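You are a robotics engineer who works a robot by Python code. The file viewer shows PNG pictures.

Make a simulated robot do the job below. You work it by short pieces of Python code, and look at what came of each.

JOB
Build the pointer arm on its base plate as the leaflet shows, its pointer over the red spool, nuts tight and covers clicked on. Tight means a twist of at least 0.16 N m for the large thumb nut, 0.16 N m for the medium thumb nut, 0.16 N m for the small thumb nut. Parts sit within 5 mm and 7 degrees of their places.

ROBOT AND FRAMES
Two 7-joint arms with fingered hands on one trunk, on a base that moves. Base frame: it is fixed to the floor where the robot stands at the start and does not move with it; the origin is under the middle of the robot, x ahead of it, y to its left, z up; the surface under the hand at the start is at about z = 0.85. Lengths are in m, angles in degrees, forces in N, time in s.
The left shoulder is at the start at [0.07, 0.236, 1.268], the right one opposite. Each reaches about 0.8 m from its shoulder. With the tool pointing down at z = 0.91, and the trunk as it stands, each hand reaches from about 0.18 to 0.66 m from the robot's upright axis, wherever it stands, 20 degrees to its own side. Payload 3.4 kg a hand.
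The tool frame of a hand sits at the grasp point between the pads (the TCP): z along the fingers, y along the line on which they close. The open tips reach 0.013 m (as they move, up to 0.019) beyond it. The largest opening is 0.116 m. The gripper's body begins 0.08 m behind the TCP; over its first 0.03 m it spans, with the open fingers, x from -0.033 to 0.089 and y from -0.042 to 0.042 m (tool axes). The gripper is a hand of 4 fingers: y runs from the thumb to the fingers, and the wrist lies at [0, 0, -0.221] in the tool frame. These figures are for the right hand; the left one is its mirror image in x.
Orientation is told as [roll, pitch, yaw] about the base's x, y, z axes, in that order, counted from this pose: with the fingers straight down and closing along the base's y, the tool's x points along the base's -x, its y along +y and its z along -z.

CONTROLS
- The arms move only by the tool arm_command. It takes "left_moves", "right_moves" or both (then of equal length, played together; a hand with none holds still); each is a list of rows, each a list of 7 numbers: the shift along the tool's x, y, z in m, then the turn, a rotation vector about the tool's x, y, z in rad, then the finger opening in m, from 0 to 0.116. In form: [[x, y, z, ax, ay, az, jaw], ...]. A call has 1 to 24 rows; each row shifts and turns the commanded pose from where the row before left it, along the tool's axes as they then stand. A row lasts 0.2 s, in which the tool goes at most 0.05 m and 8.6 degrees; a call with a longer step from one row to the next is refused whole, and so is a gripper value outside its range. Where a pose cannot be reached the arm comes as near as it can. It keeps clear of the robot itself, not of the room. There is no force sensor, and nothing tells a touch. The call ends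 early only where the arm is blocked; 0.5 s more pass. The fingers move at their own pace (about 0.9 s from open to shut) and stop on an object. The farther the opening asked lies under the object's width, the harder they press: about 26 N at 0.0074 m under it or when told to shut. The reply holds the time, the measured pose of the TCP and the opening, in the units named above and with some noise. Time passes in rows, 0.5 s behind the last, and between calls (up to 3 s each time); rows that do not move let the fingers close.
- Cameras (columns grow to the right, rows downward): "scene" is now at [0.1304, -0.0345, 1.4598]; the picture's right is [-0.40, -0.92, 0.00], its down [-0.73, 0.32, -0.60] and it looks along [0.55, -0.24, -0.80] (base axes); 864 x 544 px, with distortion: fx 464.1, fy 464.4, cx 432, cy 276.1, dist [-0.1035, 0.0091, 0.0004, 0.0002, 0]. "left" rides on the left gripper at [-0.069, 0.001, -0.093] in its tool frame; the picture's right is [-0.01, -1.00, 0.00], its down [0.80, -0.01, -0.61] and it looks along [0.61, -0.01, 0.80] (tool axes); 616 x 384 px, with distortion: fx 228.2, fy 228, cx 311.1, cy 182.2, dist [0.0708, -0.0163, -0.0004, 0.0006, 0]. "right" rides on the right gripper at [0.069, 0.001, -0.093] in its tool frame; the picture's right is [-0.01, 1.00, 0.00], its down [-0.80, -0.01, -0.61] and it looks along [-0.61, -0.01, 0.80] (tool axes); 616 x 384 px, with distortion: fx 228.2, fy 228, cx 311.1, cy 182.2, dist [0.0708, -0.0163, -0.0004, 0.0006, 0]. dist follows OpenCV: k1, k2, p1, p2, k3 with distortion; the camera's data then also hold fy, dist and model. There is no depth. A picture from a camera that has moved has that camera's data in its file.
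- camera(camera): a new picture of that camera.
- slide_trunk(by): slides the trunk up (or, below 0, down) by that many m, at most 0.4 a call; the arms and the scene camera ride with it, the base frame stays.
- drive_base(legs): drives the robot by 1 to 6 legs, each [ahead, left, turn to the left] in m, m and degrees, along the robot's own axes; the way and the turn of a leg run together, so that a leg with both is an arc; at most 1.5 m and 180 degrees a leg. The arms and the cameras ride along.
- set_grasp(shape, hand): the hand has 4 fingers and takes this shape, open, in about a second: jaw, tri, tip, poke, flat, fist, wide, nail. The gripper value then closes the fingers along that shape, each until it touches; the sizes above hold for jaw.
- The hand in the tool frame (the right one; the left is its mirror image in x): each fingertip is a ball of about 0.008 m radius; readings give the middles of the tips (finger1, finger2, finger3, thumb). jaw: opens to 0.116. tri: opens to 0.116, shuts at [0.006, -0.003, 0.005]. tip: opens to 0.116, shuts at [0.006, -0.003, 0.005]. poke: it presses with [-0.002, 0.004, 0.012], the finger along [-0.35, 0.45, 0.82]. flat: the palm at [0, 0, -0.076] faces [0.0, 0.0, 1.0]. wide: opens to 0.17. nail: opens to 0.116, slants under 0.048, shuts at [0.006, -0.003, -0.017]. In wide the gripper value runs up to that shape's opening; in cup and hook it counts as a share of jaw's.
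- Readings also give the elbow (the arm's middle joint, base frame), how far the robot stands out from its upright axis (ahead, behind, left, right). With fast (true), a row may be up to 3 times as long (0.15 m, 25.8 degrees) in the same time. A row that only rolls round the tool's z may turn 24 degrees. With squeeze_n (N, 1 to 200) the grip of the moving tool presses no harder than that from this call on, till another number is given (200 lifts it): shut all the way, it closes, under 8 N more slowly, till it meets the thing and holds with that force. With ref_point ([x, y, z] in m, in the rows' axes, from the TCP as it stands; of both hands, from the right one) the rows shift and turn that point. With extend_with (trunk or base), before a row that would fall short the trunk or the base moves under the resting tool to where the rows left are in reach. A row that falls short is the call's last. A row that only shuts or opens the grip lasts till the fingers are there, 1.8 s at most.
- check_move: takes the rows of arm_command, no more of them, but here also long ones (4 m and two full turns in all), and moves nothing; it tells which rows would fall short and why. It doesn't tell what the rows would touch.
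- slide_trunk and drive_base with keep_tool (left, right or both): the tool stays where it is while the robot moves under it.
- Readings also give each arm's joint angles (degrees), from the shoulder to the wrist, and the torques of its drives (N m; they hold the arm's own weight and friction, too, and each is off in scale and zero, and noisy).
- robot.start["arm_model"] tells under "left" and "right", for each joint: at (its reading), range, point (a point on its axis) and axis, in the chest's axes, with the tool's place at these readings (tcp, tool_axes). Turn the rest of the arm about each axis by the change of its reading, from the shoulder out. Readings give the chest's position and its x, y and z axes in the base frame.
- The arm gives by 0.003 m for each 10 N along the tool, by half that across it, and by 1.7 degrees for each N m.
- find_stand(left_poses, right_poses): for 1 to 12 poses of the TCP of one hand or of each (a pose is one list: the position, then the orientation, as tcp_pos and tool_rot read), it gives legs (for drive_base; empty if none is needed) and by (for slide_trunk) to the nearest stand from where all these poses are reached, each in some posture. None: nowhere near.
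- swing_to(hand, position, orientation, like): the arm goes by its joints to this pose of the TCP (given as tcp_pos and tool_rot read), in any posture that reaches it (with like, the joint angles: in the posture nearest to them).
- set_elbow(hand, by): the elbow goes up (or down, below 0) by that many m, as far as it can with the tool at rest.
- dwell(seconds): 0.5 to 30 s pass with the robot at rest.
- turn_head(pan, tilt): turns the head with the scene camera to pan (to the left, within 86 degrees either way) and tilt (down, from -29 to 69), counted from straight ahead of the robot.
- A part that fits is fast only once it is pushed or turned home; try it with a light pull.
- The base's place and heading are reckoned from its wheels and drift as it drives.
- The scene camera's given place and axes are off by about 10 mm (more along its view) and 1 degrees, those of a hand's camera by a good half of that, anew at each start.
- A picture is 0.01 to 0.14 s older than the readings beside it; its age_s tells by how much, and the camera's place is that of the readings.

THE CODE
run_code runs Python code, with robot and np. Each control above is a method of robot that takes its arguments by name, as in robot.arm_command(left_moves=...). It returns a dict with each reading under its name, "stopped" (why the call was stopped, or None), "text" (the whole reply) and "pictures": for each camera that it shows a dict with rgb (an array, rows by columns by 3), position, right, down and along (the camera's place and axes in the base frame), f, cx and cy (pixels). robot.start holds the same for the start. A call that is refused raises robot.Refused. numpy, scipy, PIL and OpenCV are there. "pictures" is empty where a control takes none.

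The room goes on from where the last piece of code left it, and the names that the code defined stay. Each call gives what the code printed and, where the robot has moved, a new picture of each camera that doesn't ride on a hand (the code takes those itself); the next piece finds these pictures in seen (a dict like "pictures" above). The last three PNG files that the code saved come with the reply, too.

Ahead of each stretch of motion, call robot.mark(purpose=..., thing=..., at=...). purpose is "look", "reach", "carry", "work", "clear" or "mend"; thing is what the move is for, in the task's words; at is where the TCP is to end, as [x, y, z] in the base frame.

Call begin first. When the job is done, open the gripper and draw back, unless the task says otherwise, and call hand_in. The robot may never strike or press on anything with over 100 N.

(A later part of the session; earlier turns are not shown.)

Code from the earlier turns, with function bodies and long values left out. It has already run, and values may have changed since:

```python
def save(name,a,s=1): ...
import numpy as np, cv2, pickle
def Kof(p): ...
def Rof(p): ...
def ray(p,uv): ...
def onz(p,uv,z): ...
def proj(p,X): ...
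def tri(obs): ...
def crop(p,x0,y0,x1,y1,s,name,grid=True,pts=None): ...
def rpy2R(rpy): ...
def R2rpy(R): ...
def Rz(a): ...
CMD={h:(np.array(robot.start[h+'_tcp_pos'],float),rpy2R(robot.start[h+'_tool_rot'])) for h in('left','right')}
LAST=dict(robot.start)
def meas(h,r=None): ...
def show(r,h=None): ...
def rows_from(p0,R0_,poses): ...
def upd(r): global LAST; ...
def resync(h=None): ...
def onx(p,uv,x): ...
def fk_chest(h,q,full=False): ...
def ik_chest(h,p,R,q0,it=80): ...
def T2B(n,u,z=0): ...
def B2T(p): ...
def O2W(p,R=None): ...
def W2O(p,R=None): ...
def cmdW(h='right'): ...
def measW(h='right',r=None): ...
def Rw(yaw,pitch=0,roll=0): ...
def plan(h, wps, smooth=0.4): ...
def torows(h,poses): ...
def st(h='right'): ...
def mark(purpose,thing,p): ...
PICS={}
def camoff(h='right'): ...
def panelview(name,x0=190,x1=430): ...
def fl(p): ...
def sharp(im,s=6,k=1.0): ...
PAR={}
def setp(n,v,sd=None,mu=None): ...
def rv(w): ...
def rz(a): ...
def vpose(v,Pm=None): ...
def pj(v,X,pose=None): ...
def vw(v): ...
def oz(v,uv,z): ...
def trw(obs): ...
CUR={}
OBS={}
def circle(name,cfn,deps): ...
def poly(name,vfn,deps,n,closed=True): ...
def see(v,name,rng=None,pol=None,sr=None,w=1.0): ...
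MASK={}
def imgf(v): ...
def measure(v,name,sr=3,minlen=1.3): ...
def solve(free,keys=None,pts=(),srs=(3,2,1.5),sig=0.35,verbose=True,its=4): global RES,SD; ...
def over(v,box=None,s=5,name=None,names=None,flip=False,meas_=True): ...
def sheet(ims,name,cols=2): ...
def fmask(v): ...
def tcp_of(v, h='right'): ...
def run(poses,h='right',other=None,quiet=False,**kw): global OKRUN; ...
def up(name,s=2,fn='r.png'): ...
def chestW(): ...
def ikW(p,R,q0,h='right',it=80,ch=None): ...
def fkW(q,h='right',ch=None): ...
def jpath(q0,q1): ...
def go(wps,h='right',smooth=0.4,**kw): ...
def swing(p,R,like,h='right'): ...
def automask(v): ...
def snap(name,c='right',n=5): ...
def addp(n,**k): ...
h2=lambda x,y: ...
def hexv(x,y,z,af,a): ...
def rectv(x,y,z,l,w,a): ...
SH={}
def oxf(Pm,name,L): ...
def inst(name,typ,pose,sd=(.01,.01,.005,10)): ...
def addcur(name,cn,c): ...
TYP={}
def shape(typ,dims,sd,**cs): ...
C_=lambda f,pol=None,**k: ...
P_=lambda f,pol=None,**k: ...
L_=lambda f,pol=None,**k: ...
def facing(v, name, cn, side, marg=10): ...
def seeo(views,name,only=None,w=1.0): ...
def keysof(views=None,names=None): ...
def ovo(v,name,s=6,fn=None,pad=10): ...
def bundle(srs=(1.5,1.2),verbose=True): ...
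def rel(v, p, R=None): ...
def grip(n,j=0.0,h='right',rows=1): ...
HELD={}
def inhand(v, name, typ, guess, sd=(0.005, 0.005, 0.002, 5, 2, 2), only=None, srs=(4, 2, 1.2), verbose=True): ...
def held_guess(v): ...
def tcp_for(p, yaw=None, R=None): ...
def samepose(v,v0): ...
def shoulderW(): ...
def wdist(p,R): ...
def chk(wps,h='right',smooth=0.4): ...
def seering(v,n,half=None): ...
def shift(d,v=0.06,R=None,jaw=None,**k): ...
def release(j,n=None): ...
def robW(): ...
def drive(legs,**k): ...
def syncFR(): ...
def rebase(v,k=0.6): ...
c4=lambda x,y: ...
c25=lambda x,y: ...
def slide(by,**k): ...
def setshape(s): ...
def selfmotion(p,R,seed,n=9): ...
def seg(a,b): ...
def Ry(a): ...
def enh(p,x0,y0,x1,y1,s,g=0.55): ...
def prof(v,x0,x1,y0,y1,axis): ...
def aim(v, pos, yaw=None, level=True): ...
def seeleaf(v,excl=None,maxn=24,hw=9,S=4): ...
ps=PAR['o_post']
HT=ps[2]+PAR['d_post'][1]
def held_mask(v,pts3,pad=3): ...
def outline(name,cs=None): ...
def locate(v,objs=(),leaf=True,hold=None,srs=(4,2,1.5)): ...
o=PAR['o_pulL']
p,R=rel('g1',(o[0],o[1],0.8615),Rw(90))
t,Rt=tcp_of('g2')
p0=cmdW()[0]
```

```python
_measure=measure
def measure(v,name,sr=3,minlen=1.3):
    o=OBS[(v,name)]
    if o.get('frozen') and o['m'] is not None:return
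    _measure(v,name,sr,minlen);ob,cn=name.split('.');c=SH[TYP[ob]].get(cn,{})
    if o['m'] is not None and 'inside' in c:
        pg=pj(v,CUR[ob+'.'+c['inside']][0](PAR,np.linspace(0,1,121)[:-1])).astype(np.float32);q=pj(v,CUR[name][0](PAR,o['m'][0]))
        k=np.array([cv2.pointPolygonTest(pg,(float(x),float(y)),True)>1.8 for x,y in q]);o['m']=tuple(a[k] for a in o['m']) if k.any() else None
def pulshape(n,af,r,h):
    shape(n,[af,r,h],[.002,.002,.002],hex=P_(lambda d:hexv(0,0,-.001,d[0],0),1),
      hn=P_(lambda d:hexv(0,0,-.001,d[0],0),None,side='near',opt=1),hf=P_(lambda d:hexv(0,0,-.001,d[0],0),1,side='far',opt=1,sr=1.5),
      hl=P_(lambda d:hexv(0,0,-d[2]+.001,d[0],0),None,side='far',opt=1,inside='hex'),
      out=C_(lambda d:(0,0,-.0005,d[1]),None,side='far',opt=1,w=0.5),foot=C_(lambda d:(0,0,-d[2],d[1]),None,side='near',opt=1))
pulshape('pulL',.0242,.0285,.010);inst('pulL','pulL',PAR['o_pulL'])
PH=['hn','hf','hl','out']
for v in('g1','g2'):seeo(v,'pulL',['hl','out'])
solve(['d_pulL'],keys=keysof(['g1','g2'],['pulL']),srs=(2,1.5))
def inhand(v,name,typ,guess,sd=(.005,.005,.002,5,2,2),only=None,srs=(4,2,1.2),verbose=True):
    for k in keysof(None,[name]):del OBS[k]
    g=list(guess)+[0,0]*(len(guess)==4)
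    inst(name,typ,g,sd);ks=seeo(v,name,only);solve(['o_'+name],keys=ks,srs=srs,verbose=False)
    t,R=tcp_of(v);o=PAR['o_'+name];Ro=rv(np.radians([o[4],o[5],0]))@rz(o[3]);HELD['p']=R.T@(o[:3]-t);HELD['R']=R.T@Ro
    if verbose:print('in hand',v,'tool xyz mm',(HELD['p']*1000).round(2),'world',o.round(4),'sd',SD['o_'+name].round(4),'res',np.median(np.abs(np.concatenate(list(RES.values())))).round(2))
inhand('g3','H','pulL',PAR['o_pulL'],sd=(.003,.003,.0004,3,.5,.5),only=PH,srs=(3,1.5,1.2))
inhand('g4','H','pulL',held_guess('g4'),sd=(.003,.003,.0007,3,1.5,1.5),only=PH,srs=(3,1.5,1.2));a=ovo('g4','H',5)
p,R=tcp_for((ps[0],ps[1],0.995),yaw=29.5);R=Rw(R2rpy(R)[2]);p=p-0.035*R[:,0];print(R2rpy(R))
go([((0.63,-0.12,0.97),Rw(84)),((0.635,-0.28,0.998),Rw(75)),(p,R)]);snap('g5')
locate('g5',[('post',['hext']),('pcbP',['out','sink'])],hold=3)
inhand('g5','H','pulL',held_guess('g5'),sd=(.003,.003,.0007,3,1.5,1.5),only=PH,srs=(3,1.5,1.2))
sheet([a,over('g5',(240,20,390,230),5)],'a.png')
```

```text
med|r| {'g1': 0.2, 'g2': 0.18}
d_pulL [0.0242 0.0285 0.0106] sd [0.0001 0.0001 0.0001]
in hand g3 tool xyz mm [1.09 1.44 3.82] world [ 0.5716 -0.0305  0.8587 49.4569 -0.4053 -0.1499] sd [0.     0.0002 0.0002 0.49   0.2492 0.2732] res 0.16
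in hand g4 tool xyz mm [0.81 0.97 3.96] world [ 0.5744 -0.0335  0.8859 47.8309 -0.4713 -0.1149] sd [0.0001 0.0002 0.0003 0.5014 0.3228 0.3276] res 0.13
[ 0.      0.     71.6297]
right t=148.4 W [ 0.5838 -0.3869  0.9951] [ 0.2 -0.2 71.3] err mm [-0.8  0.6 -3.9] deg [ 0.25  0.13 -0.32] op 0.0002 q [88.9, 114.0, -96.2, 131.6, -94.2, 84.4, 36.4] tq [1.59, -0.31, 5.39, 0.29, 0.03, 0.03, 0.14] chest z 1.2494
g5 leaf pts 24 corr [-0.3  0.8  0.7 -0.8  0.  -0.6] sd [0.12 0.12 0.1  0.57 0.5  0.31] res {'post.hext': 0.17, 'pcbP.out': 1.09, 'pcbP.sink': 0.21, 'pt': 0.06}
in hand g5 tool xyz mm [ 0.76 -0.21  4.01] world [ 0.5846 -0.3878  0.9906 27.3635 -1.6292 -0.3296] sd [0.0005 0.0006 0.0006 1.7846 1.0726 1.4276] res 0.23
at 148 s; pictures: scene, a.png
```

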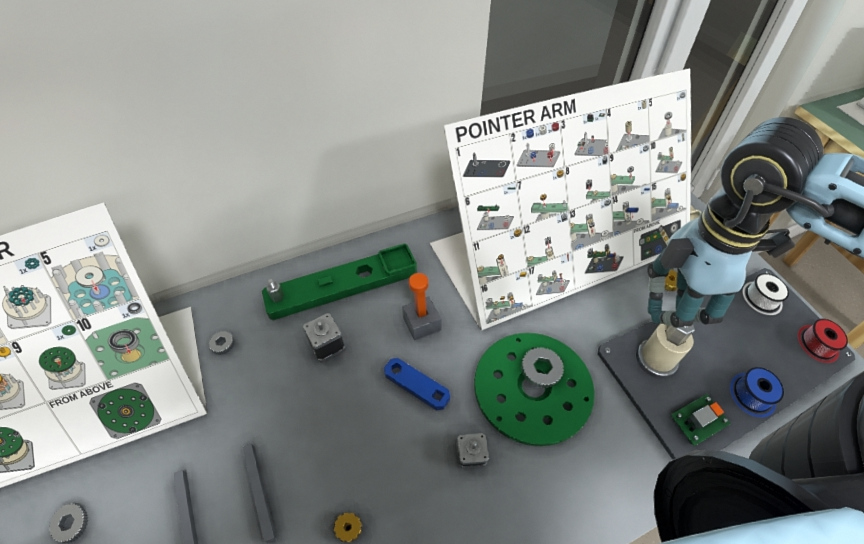

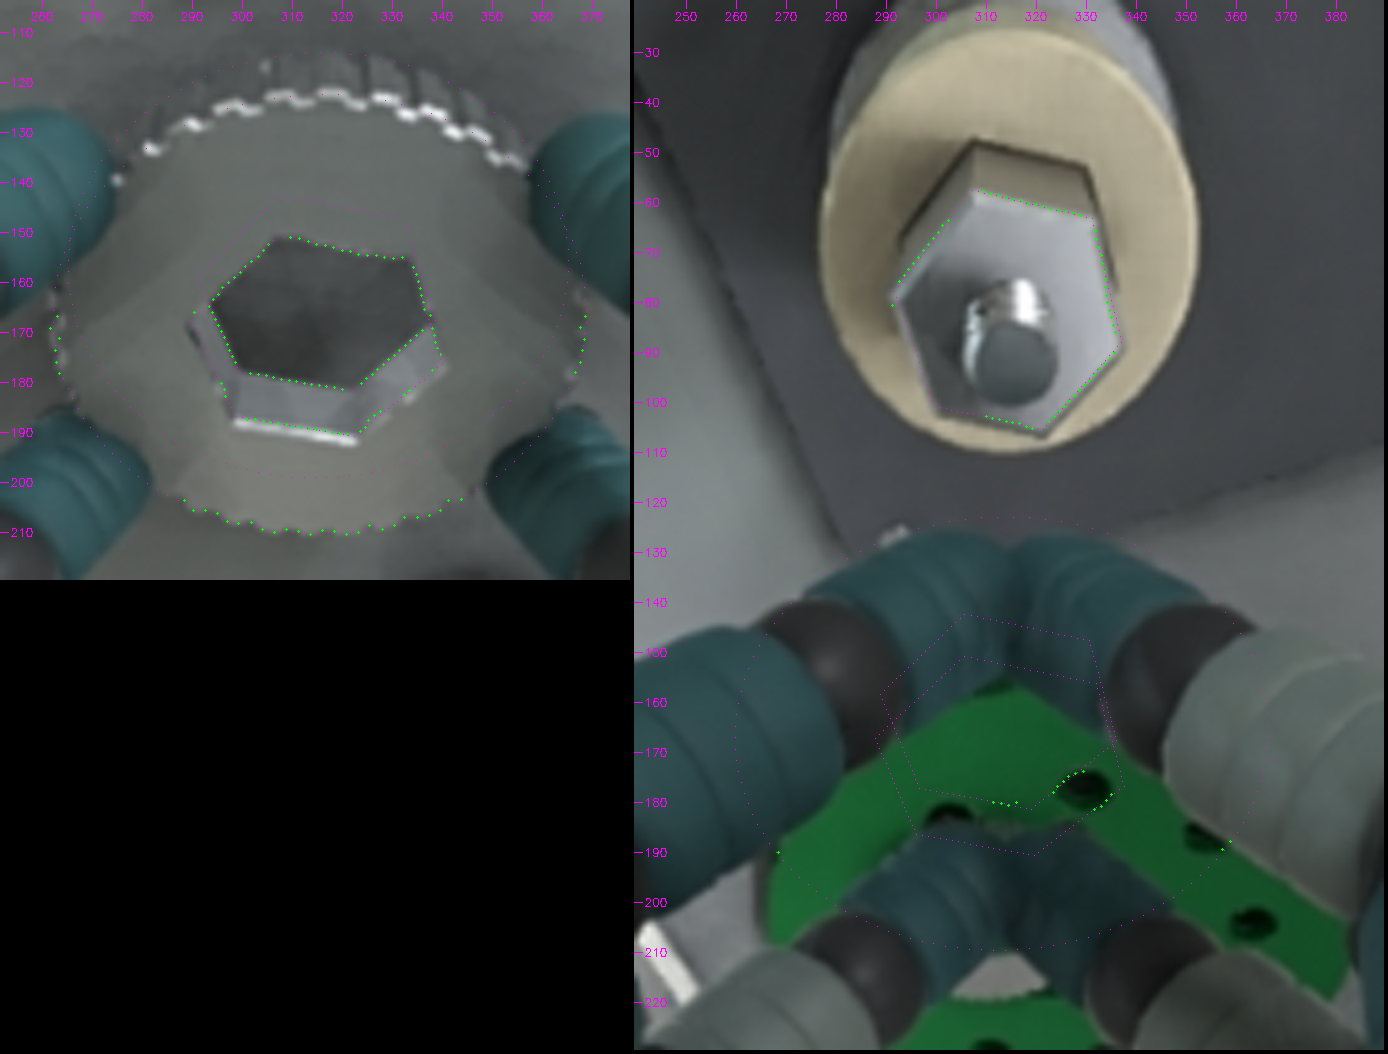

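```python
snap('S12','scene');seeo('S12','disc');seeo('S12','spbP');seeo('S12','ptr');solve(['v_S12'],keys=keysof(['S12']),srs=(2,1.5))
c=oz('S12',(541,367),0.867);print(c,c-PAR['o_disc'][:3])
inst('pulL2','pulL',[*c,0],(.01,.01,.002,40));best=[]
for a in(0,15,30,45):
    setp('o_pulL2',[*c,a],(.01,.01,.001,40));ks=seeo('S12','pulL2',['hn','hf','out'])
    for k in ks:OBS[k]['pol']=-np.array([-1,.2,-1]) if 'out' not in k[1] else np.array([-1,-.2,-1])
    solve(['o_pulL2'],keys=ks,srs=(3,2,1.5),verbose=False);best.append((np.mean(np.abs(np.concatenate(list(RES.values())))),PAR['o_pulL2'].copy()))
print(best);PAR['o_pulL2']=min(best,key=lambda x:x[0])[1]
over('S12',(470,325,600,450),8,'a.png',['pulL2.hex','pulL2.out','disc.out']+['disc.h%d'%i for i in range(9)],meas_=False)
o=PAR['o_pulL2'];mark('mend','large pulley',(o[0],o[1],0.85))
setshape('nail');rebase('g5',0.8)
go([((o[0]-0.005,o[1]-0.03,0.975),Rw(80),0.075),((o[0],o[1],0.925),Rw(85),0.056,0.12)]);snap('g6');print(LAST['right_fingertips']);up('g6')
```

```text
med|r| {'S12': 0.08}
[ 0.6308 -0.2557  0.867 ] [ 0.0151 -0.0187  0.0096]
[(np.float64(0.22526592533048176), array([ 0.632 , -0.2597,  0.867 , -7.3881])), (np.float64(0.19979397958985698), array([ 0.6323, -0.2596,  0.8671, -5.4678])), (np.float64(0.2941462313492281), array([ 0.6322, -0.2595,  0.8673, 41.1868])), (np.float64(0.21805331746338813), array([ 0.6323, -0.2597,  0.8669, 52.3024]))]
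nail 0.1146 [[0.0187, 0.0635, 0.0056], [-0.0195, 0.062, 0.0065], [-0.0191, -0.0594, 0.0068], [0.0177, -0.0605, 0.0058]]
right t=151.4 W [ 0.6298 -0.2594  0.9262] [-0.1  0.  85.2] err mm [-2.6  0.2  1.2] deg [-0.01 -0.1   0.21] op 0.0591 q [79.3, 86.1, -101.1, 133.1, -106.0, 74.7, 54.2] tq [5.38, 1.45, 5.17, 0.6, 0.15, 0.01, 0.06] chest z 1.2494
[[0.0191, 0.0295, -0.0062], [-0.0187, 0.0281, -0.0048], [-0.0191, -0.0277, -0.0073], [0.0188, -0.031, -0.0081]]
at 151 s; pictures: scene, a.png, r.png
```

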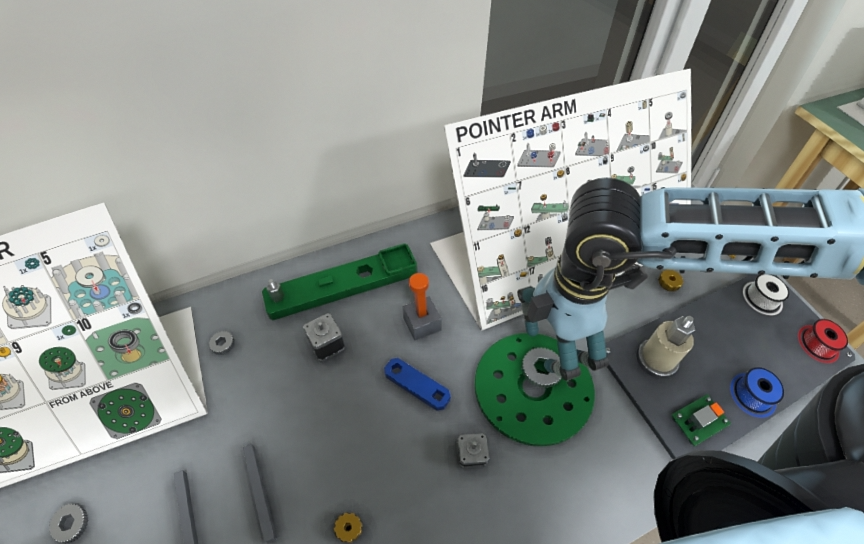

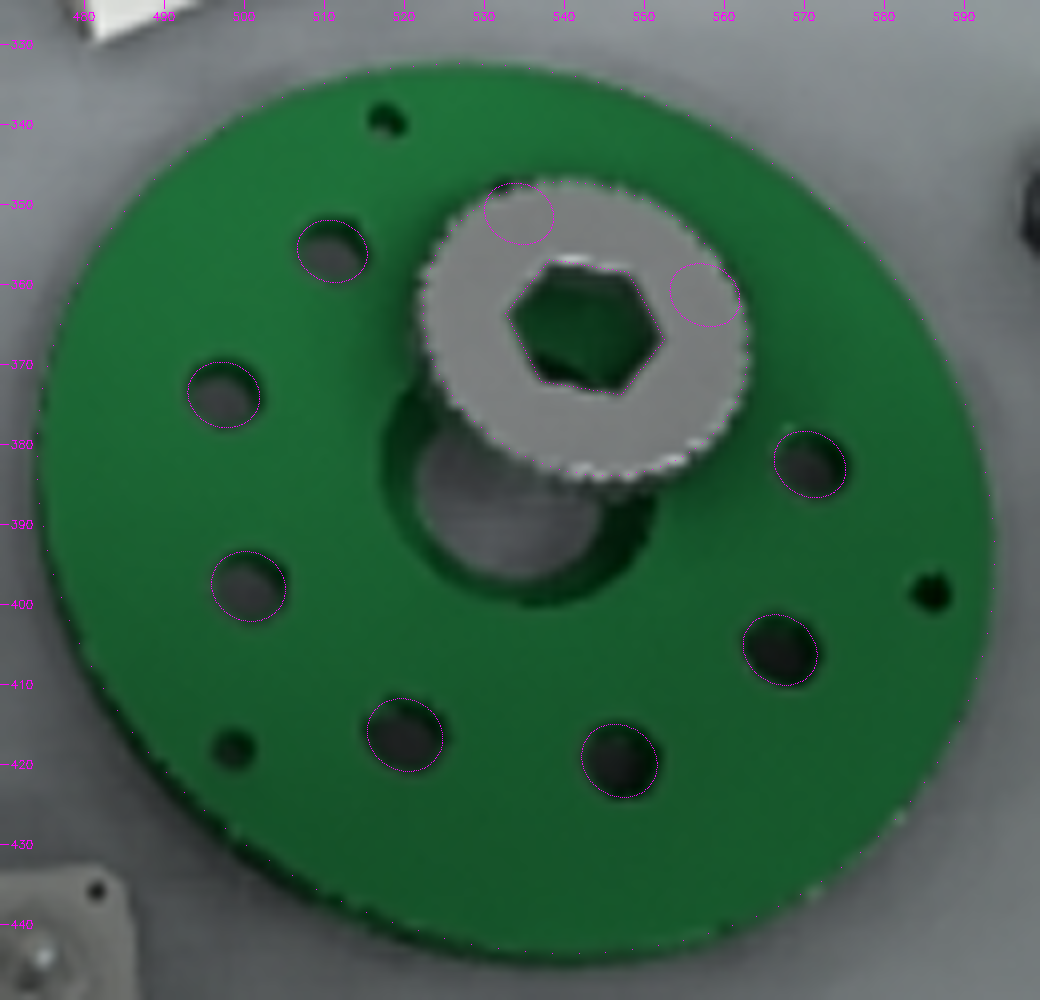

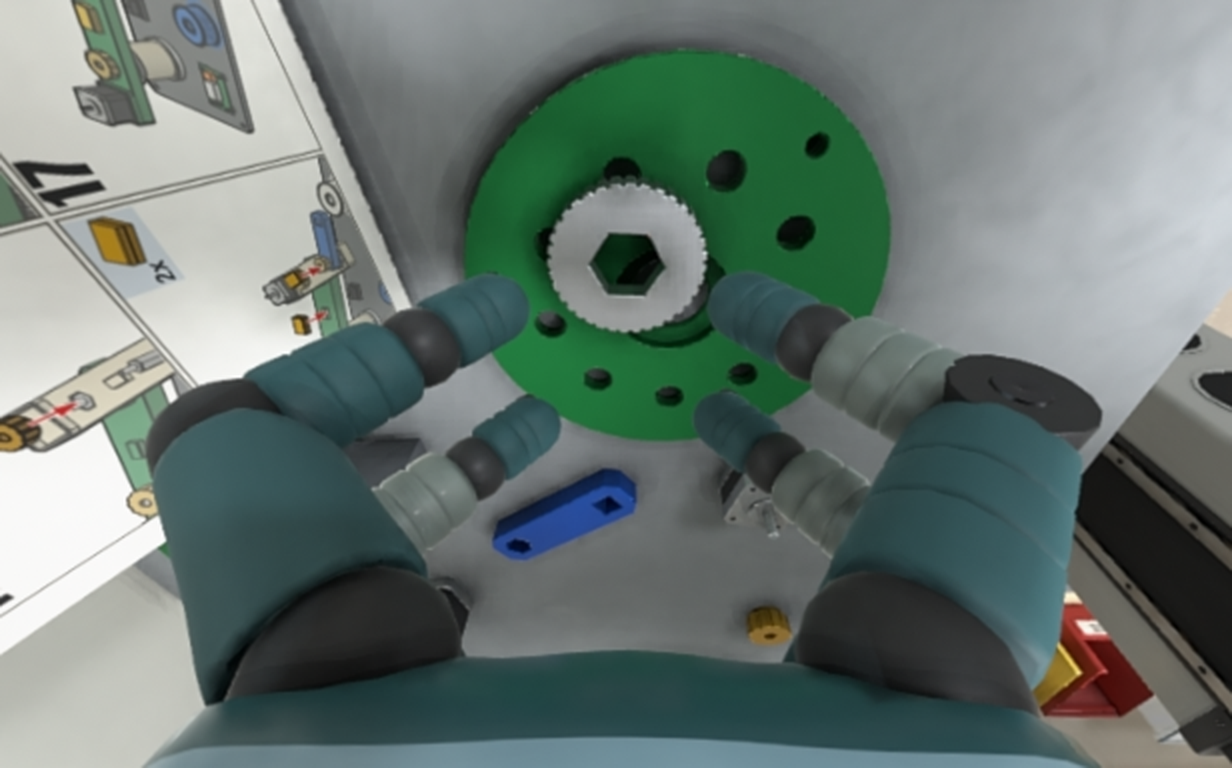

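```python
snap('S13','scene');snap('L3','left')
sheet([crop(PICS['S13'],515,300,620,390,8,None),crop(PICS['S1'],550,100,625,180,8,None),crop(PICS['g6'],200,125,430,245,4,None),crop(PICS['S1'],150,110,215,180,8,None)],'a.png');up('L3',2,'l.png')
```

```text
at 151 s; pictures: a.png, l.png
```

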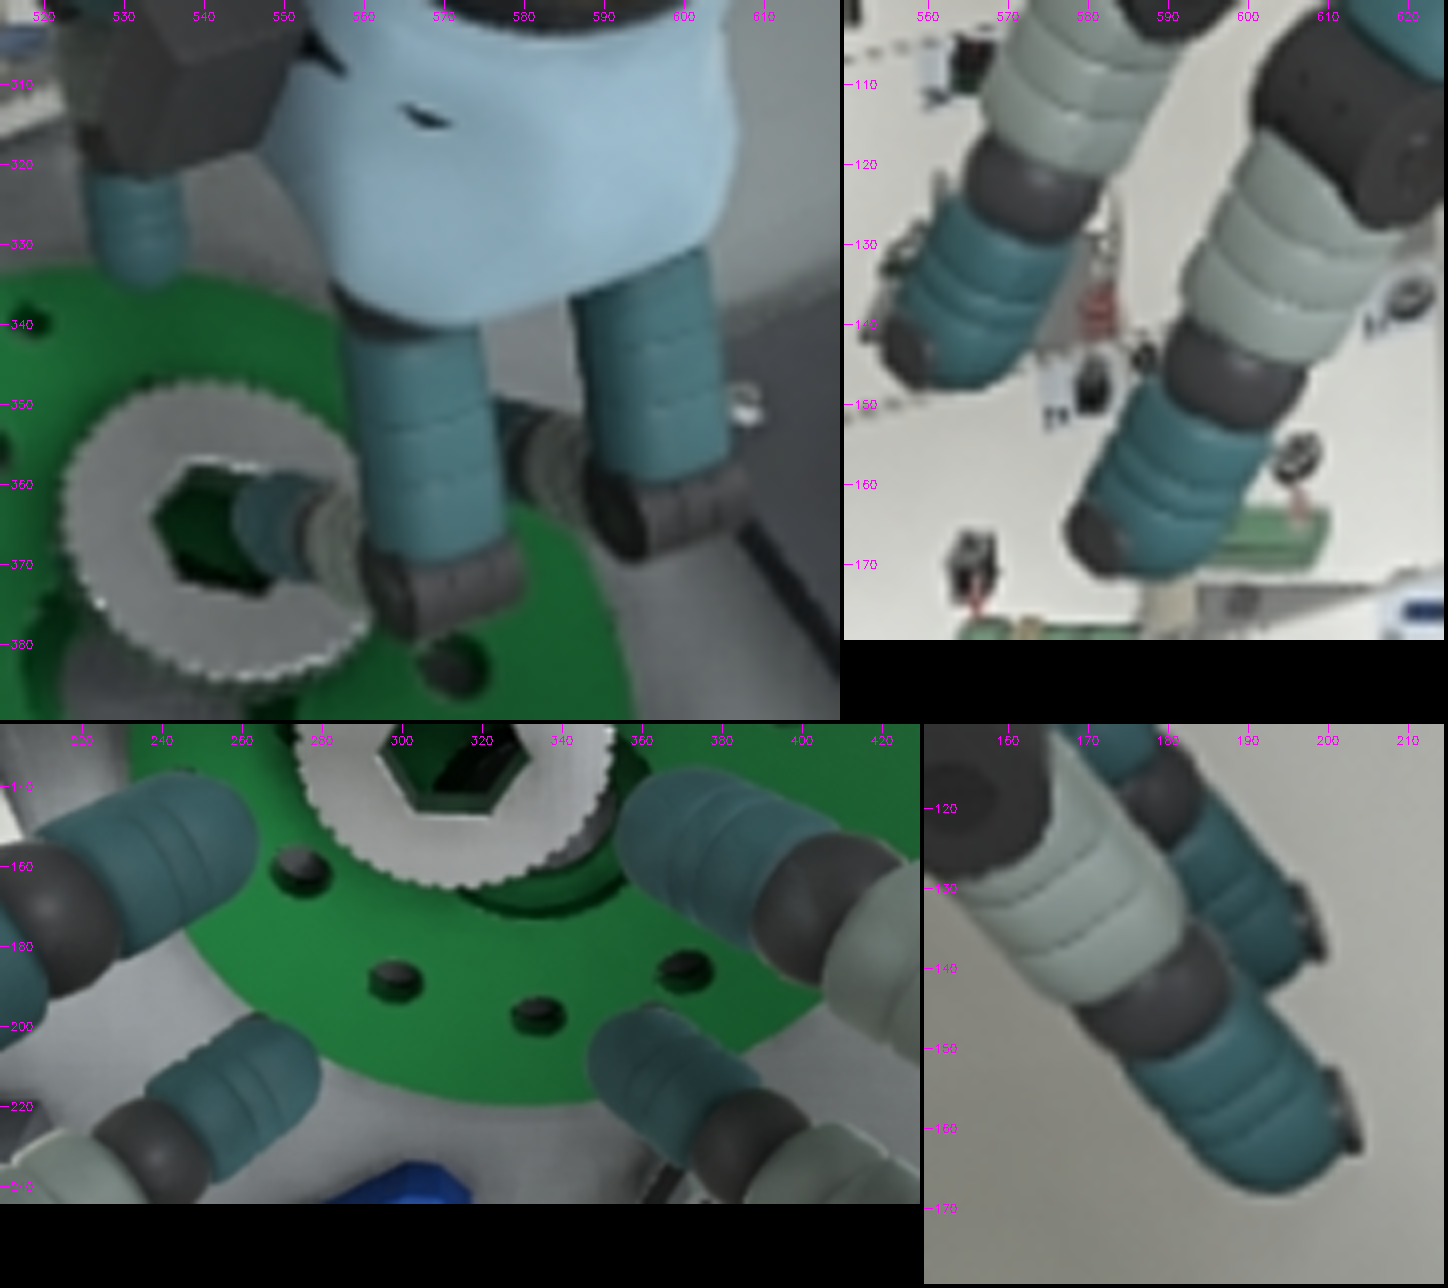

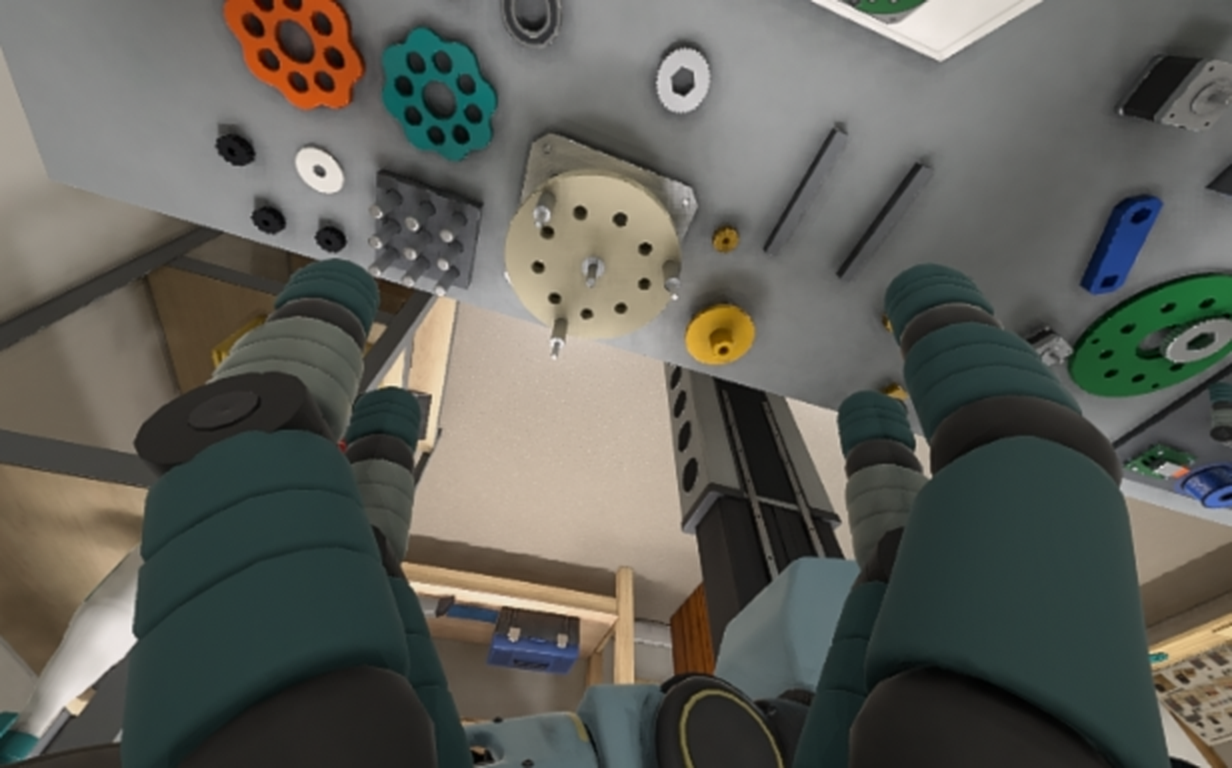

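```python
def intool(v,uv,x):
    t,R=tcp_of(v);q=vw(v);o=R.T@(q['position']-t);d=R.T@ray(q,uv)[0];return o+d*(x-o[0])/d[0]
data={'jaw .116':('R1',None),
 'jaw .065':('g1',dict(dipF=h2(825,315),knuF=h2(988,376),dipT=h2(420,318),farF=h2(787,433),farT=h2(462,433))),
 'jaw .033':('s1',dict(dipF=h2(778,315),knuF=h2(935,363),dipT=h2(478,315),farF=h2(750,436),farT=h2(507,435))),
 'jaw shut':('s5',dict(dipF=h2(700,312),knuF=h2(838,349),dipT=h2(555,312),farF=h2(710,432),farT=h2(547,430))),
 'nail .056':('g6',dict(dipF=h2(815,342),knuF=h2(1022,388),dipT=h2(422,347),farF=h2(772,463),farT=h2(478,468)))}
for k,(v,d) in data.items():
    if d is None:continue
    tips=np.array(PICS[v]['read']['right_fingertips']);print(k,'tips',tips[:,1:].tolist())
    for n,uv in d.items():
        x=-0.019 if n.startswith('far') else (0.03 if n=='knuF' else 0.019);q=intool(v,uv,x);i={'dipF':0,'dipT':3,'farF':1,'farT':2}.get(n)
        print('   ',n,q.round(4),'' if i is None else 'slant %.0f len %.4f'%(np.degrees(np.arctan2(abs(q[1]-tips[i,1]),tips[i,2]-q[2])),np.hypot(q[1]-tips[i,1],tips[i,2]-q[2])))
seeo('g6','disc');seeo('g6','pulL2',PH);MASK['g6']=MASK['g6']|held_mask('g6',outline('pulL2'),2)
lp=seeleaf('g6');solve(['v_g6'],keys=keysof(['g6'],['disc']),pts=lp,srs=(3,1.5));automask('g6')
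setp('o_pulL2',PAR['o_pulL2'],(.01,.01,.003,10));solve(['o_pulL2'],keys=keysof(None,['pulL2']),srs=(3,2,1.5));print(PAR['o_disc'],PAR['o_pulL'])
ovo('g6','pulL2',9,'a.png',25);
```

```text
jaw .065 tips [[0.0404, 0.0051], [0.0408, 0.0053], [-0.0399, 0.0042], [-0.0412, 0.0047]]
    dipF [ 0.019   0.0429 -0.01  ] slant 9 len 0.0153
    knuF [ 0.03    0.0503 -0.0448] 
    dipT [ 0.019  -0.0452 -0.0112] slant 14 len 0.0164
    farF [-0.019   0.0433 -0.0086] slant 10 len 0.0141
    farT [-0.019  -0.045  -0.0088] slant 21 len 0.0140
jaw .033 tips [[0.0247, 0.0053], [0.0255, 0.0049], [-0.0236, 0.0049], [-0.0249, 0.0042]]
    dipF [ 0.019   0.0329 -0.0098] slant 28 len 0.0172
    knuF [ 0.03    0.0448 -0.0418] 
    dipT [ 0.019  -0.0331 -0.0098] slant 30 len 0.0163
    farF [-0.019   0.0331 -0.0098] slant 27 len 0.0165
    farT [-0.019  -0.0327 -0.0096] slant 32 len 0.0172
jaw shut tips [[0.005, 0.0046], [0.0131, 0.0041], [-0.011, 0.0042], [-0.007, 0.0044]]
    dipF [ 0.019   0.0161 -0.0084] slant 40 len 0.0171
    knuF [ 0.03    0.0324 -0.0382] 
    dipT [ 0.019  -0.0163 -0.0084] slant 36 len 0.0159
    farF [-0.019   0.0226 -0.0084] slant 37 len 0.0157
    farT [-0.019  -0.0221 -0.0078] slant 43 len 0.0164
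nail .056 tips [[0.0295, -0.0062], [0.0281, -0.0048], [-0.0277, -0.0073], [-0.031, -0.0081]]
    dipF [ 0.019   0.0375 -0.0203] slant 29 len 0.0162
    knuF [ 0.03    0.053  -0.0474] 
    dipT [ 0.019  -0.0409 -0.0222] slant 35 len 0.0172
    farF [-0.019   0.0366 -0.0191] slant 31 len 0.0166
    farT [-0.019  -0.0376 -0.0209] slant 36 len 0.0168
med|r| {'g6': 0.16}
med|r| {'S12': 0.17, 'g6': 0.13}
o_pulL2 [ 0.6319 -0.2588  0.8689 -7.6997] sd [0.0001 0.0001 0.0001 0.6087]
[  0.6157  -0.237    0.8574 -12.3929] [ 0.5719 -0.0299  0.8588 49.431 ]
at 151 s; pictures: a.png
```

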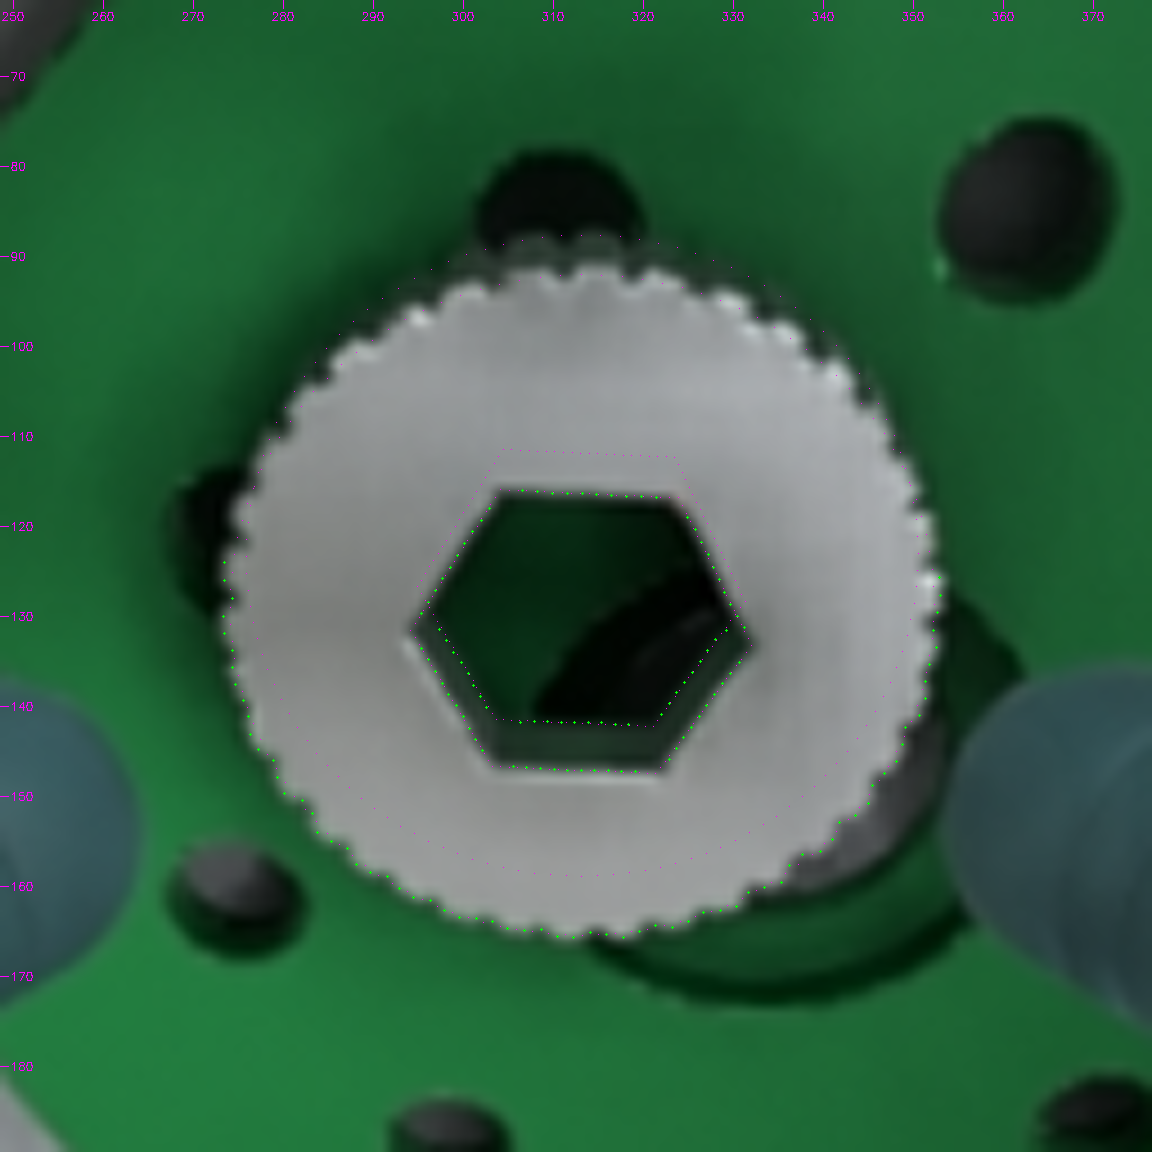

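```python
o=PAR['o_pulL2'];mark('mend','large pulley',(o[0],o[1],0.872))
setshape('jaw');rebase('g6',0.8);p,R=rel('g6',(o[0],o[1],0.8725),Rw(85))
go([(p+[0,0,0.016],R,0.054,0.08),(p,R,None,0.025)],smooth=0.2);snap('g7')
automask('g7');lp=seeleaf('g7');seeo('g7','pulL2',PH);seeo('g7','disc',['out']);solve(['v_g7'],keys=keysof(['g7']),pts=lp,srs=(3,1.5))
t,Rt=tcp_of('g7');print(t,Rt.T@(o[:3]-t)*1000,LAST['right_fingertips']);ovo('g7','pulL2',6,'a.png',30);
```

```text
jaw 0.1141 [[0.019, 0.0627, 0.0049], [-0.0196, 0.0648, 0.0041], [-0.0188, -0.0651, 0.0053], [0.0187, -0.064, 0.005]]
right t=154.4 W [ 0.6295 -0.2593  0.873 ] [-0.1  0.  85.2] err mm [-2.4 -0.5  0.5] deg [-0.04 -0.11  0.22] op 0.0539 q [72.8, 81.4, -104.6, 127.7, -112.8, 67.1, 56.2] tq [4.6, 2.24, 4.09, 1.41, 0.06, 0.02, 0.1] chest z 1.2501
med|r| {'g7': 0.21}
[ 0.6313 -0.2587  0.8733] [ 0.0371 -0.6258  4.485 ] [[0.0187, 0.0341, 0.0041], [-0.0195, 0.0346, 0.0043], [-0.0193, -0.0346, 0.0055], [0.0194, -0.0349, 0.0041]]
at 154 s; pictures: scene, a.png
```

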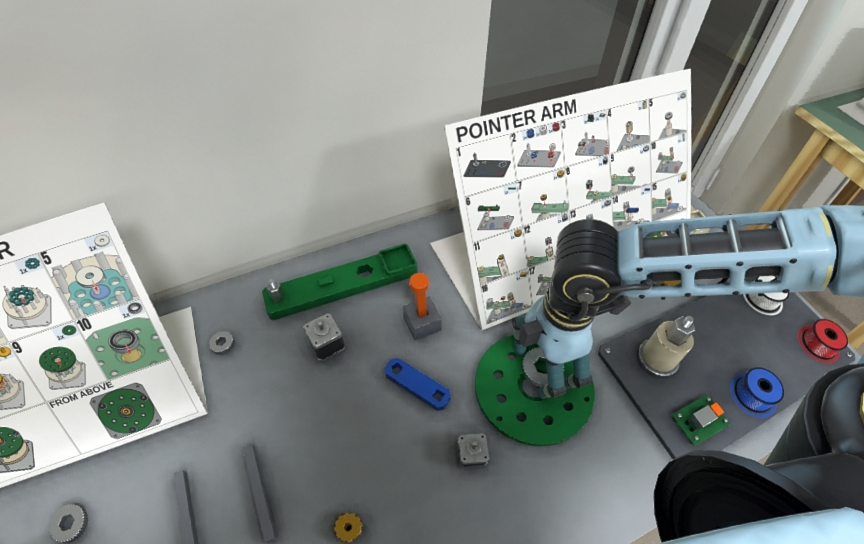

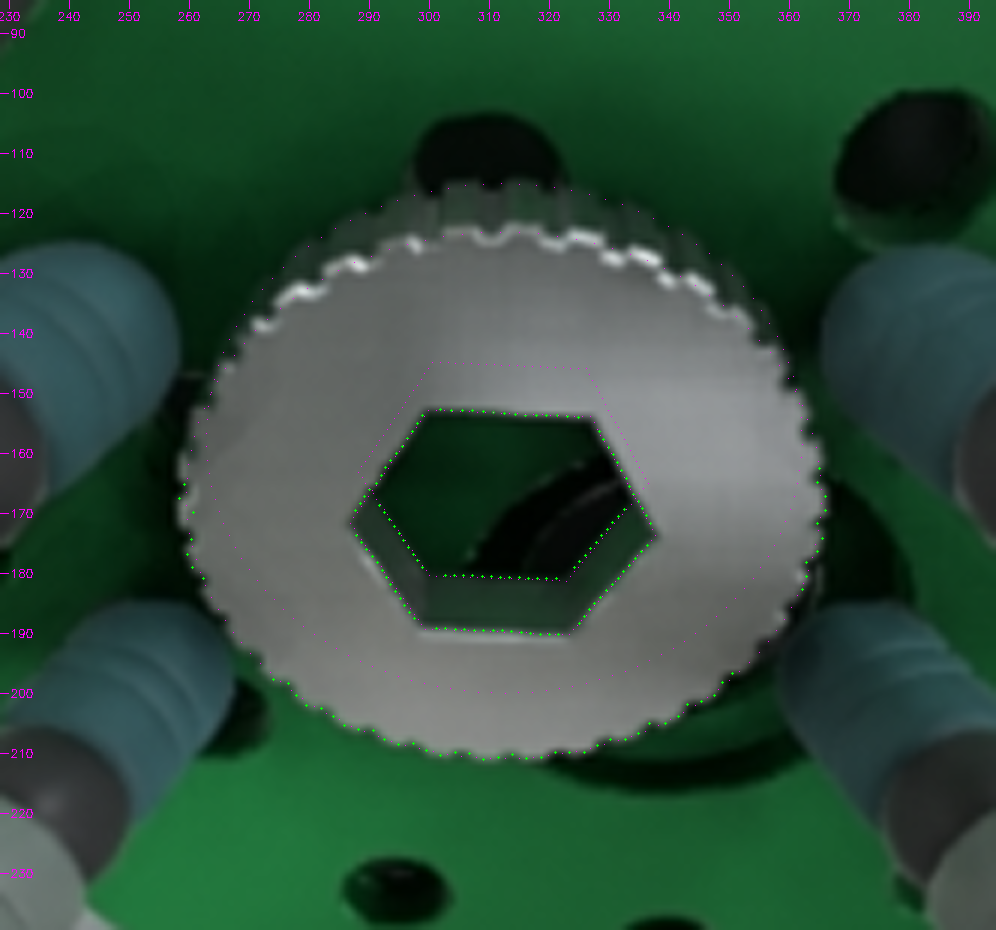

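```python
rebase('g7',0.8)
grip(6);shift([0,0,-0.002],v=0.01);snap('g8');print(LAST['right_fingertips'])
automask('g8');lp=seeleaf('g8');seeo('g8','disc',['out']);solve(['v_g8'],keys=keysof(['g8']),pts=lp,srs=(3,1.5))
inhand('g8','H','pulL',PAR['o_pulL2'],sd=(.003,.003,.0004,3,.5,.5),only=PH,srs=(3,1.5,1.2));ovo('g8','H',6,'a.png',30);
```

```text
right t=155.6 W [ 0.6292 -0.2594  0.8729] [-0.2  0.  85.2] err mm [-2.1 -0.8 -0.4] deg [ 0.25 -0.1   0.3 ] op 0.0404 q [72.8, 81.5, -104.6, 127.8, -112.9, 67.1, 56.3] tq [5.33, 1.41, 4.25, 0.92, 0.07, 0.12, 0.09] chest z 1.2501
 tips [[0.0191, 0.0286, 0.0045], [-0.0182, 0.0271, 0.0043], [-0.0187, -0.0274, 0.0038], [0.0184, -0.0271, 0.0044]]
right t=156.5 W [ 0.6292 -0.2591  0.8728] [-0.4  0.1 85.2] err mm [-2.  -0.5  1.5] deg [ 0.13 -0.29  0.31] op 0.0403 q [77.8, 81.1, -110.0, 127.7, -112.8, 66.3, 56.8] tq [4.71, -0.03, 3.45, 1.02, 0.28, -0.32, 0.11] chest z 1.2508
[[0.0191, 0.0286, 0.0045], [-0.0182, 0.0271, 0.0043], [-0.0189, -0.026, 0.004], [0.0184, -0.0271, 0.0044]]
med|r| {'g8': 0.1}
in hand g8 tool xyz mm [0.88 0.03 3.68] world [  0.6314  -0.2597   0.8691 -14.5247  -0.3773  -0.4411] sd [0.     0.0002 0.0002 0.4716 0.2463 0.2722] res 0.11
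at 157 s; pictures: scene, a.png
```

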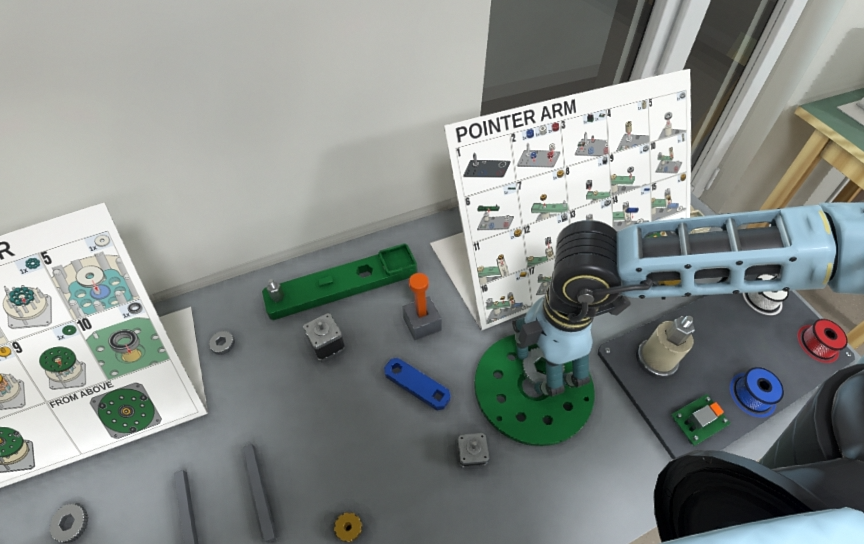

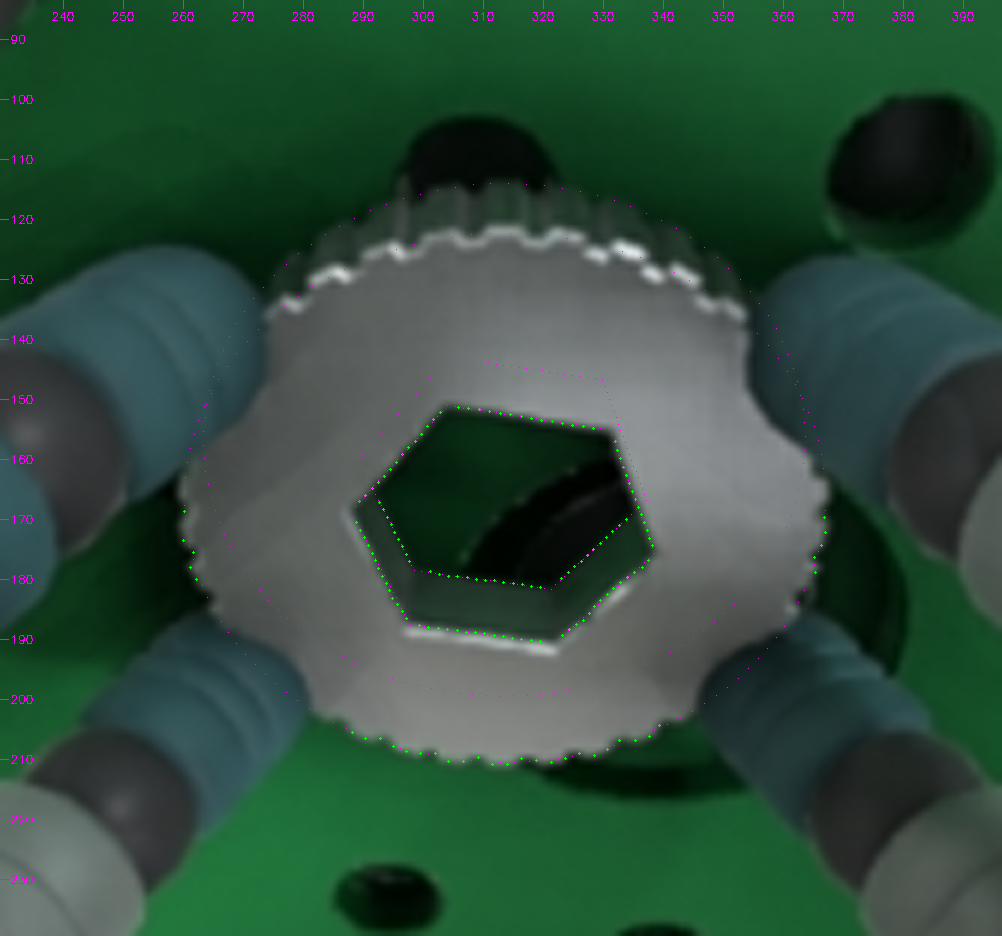

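```python
mark('carry','large pulley',(ps[0],ps[1],0.937))
pc,Rc=CMD['right'];t,Rt=W2O(*tcp_of('g8'));CMD['right']=(t-[0,0,0.0015],Rc)
p,R=tcp_for((ps[0],ps[1],HT+0.006+0.0105),yaw=-30.5);R=Rw(R2rpy(R)[2]);p0=cmdW()[0];print(p,R2rpy(R))
go([(p0+[0,0,0.012],None,None,0.05),((0.615,-0.305,0.972),Rw(79)),((0.595,-0.365,1.0),Rw(73)),(p+[0,0,0.027],R,None,0.18),(p,R,None,0.08)],smooth=0.3);snap('g9');print(LAST['right_fingertips'])
locate('g9',[('pcbP',['out','sink'])],hold=3)
inhand('g9','H','pulL',held_guess('g9'),sd=(.003,.003,.001,3,1.5,1.5),only=['hn','hf','out'],srs=(3,1.5,1.2))
print('bottom off',(oxf(PAR,'H',np.array([[0,0,-0.0105]]))[0]-[ps[0],ps[1],HT])*1000)
over('g9',(240,70,390,230),7,'a.png',['H.hn','H.hf','H.out','post.hext','post.stud'])
```

```text
[ 0.5727 -0.4203  0.9721] [ 0.     0.    69.155]
right t=159.0 W [ 0.5713 -0.4215  0.971 ] [ 0.2 -0.5 69.3] err mm [-1.3 -1.2 -1.1] deg [0.54 0.01 0.16] op 0.0397 q [88.5, 117.2, -100.8, 126.6, -96.2, 79.8, 30.6] tq [1.15, -0.27, 5.65, -0.12, 0.06, -0.01, 0.07] chest z 1.2517
[[0.0191, 0.0286, 0.0045], [-0.0182, 0.0271, 0.0043], [-0.0189, -0.026, 0.004], [0.0184, -0.0271, 0.0044]]
g9 leaf pts 23 corr [-0.3  1.1  0.4 -0.2  1.8 -0.5] sd [0.22 0.18 0.12 0.77 0.72 0.48] res {'pcbP.out': 0.59, 'pcbP.sink': 0.16, 'pt': 0.07}
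in hand g9 tool xyz mm [ 1.63 -0.05  3.19] world [  0.5725  -0.4235   0.9669 -33.7916   0.0749   0.6131] sd [0.0001 0.0002 0.0004 0.5675 0.4261 0.5199] res 0.16
bottom off [ 0.0562 -2.3581  4.5276]
at 159 s; pictures: scene, a.png
```

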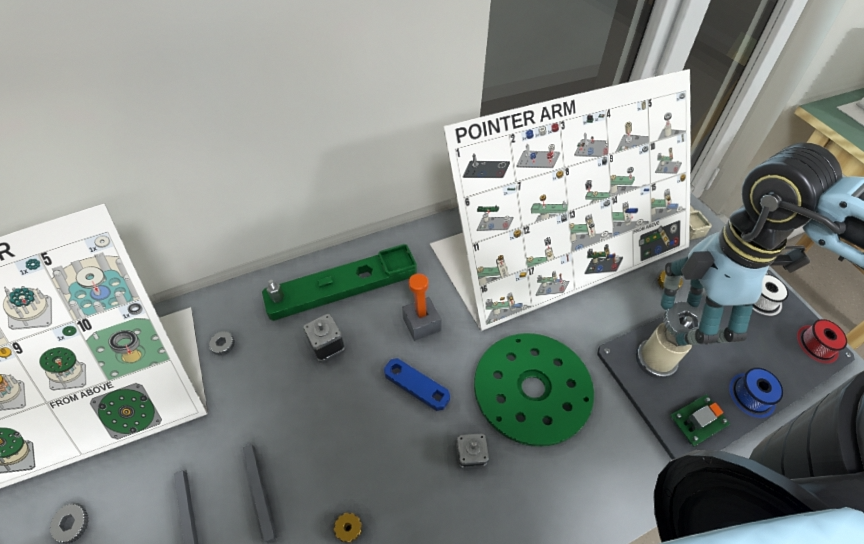

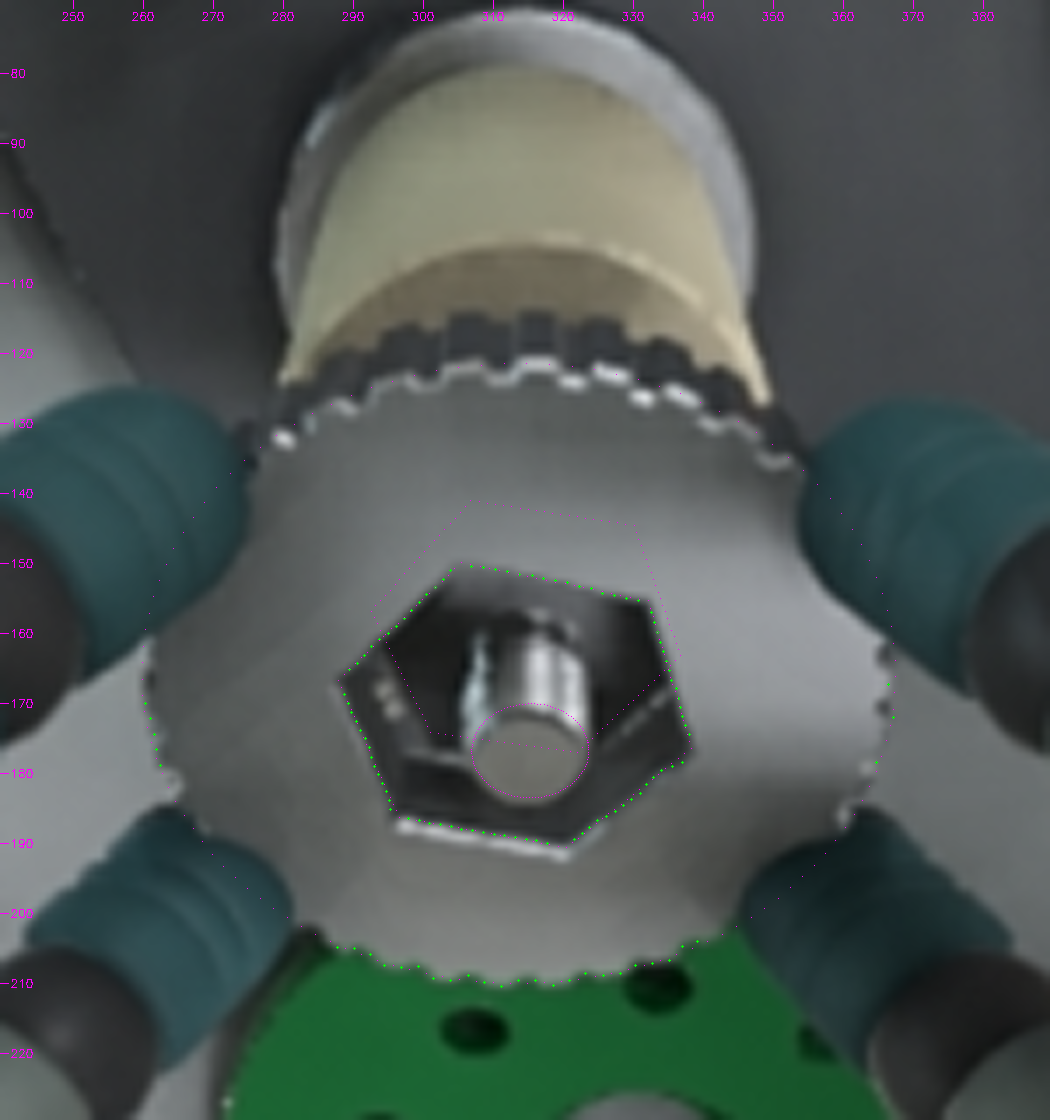

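```python
rebase('g9',0.8);p,R=aim('g9',(ps[0],ps[1]-0.0002,HT+0.002+0.0105),-30.0,level=False)
go([(p,R,None,0.012),(p-[0,0,0.011],R,None,0.02)],smooth=0.2);snap('g10');print(LAST['right_fingertips'])
locate('g10',[('pcbP',['out','sink'])],hold=3)
inhand('g10','H','pulL',held_guess('g10'),sd=(.003,.003,.002,3,2,2),only=['out'],srs=(3,1.5,1.2))
print('bottom off',(oxf(PAR,'H',np.array([[0,0,-0.0105]]))[0]-[ps[0],ps[1],HT])*1000)
over('g10',(240,70,390,230),7,'a.png',['H.hn','H.hf','H.out','post.hext','post.stud'])
```

```text
right t=160.6 W [ 0.5718 -0.42    0.9547] [ 0.2 -0.5 72.7] err mm [-1.  -0.2 -1.9] deg [ 0.1  -0.1  -0.32] op 0.0397 q [87.1, 116.1, -102.6, 126.2, -97.5, 77.0, 28.0] tq [1.51, -1.11, 5.36, 1.03, 0.53, -0.47, 0.08] chest z 1.2519
[[0.0191, 0.0286, 0.0045], [-0.0182, 0.0271, 0.0043], [-0.0189, -0.026, 0.004], [0.0184, -0.0271, 0.0044]]
g10 leaf pts 22 corr [-1.2 -0.3  0.1 -0.4  2.4 -0.3] sd [0.21 0.18 0.11 0.75 0.67 0.51] res {'pcbP.out': 0.75, 'pcbP.sink': 0.15, 'pt': 0.05}
in hand g10 tool xyz mm [ 0.47 -0.38  5.1 ] world [  0.5729  -0.4208   0.9512 -30.2542   0.5586   0.6947] sd [0.0004 0.0011 0.0007 3.     1.7944 1.4611] res 0.36
bottom off [  0.4727   0.3846 -11.2382]
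at 161 s; pictures: scene, a.png
```

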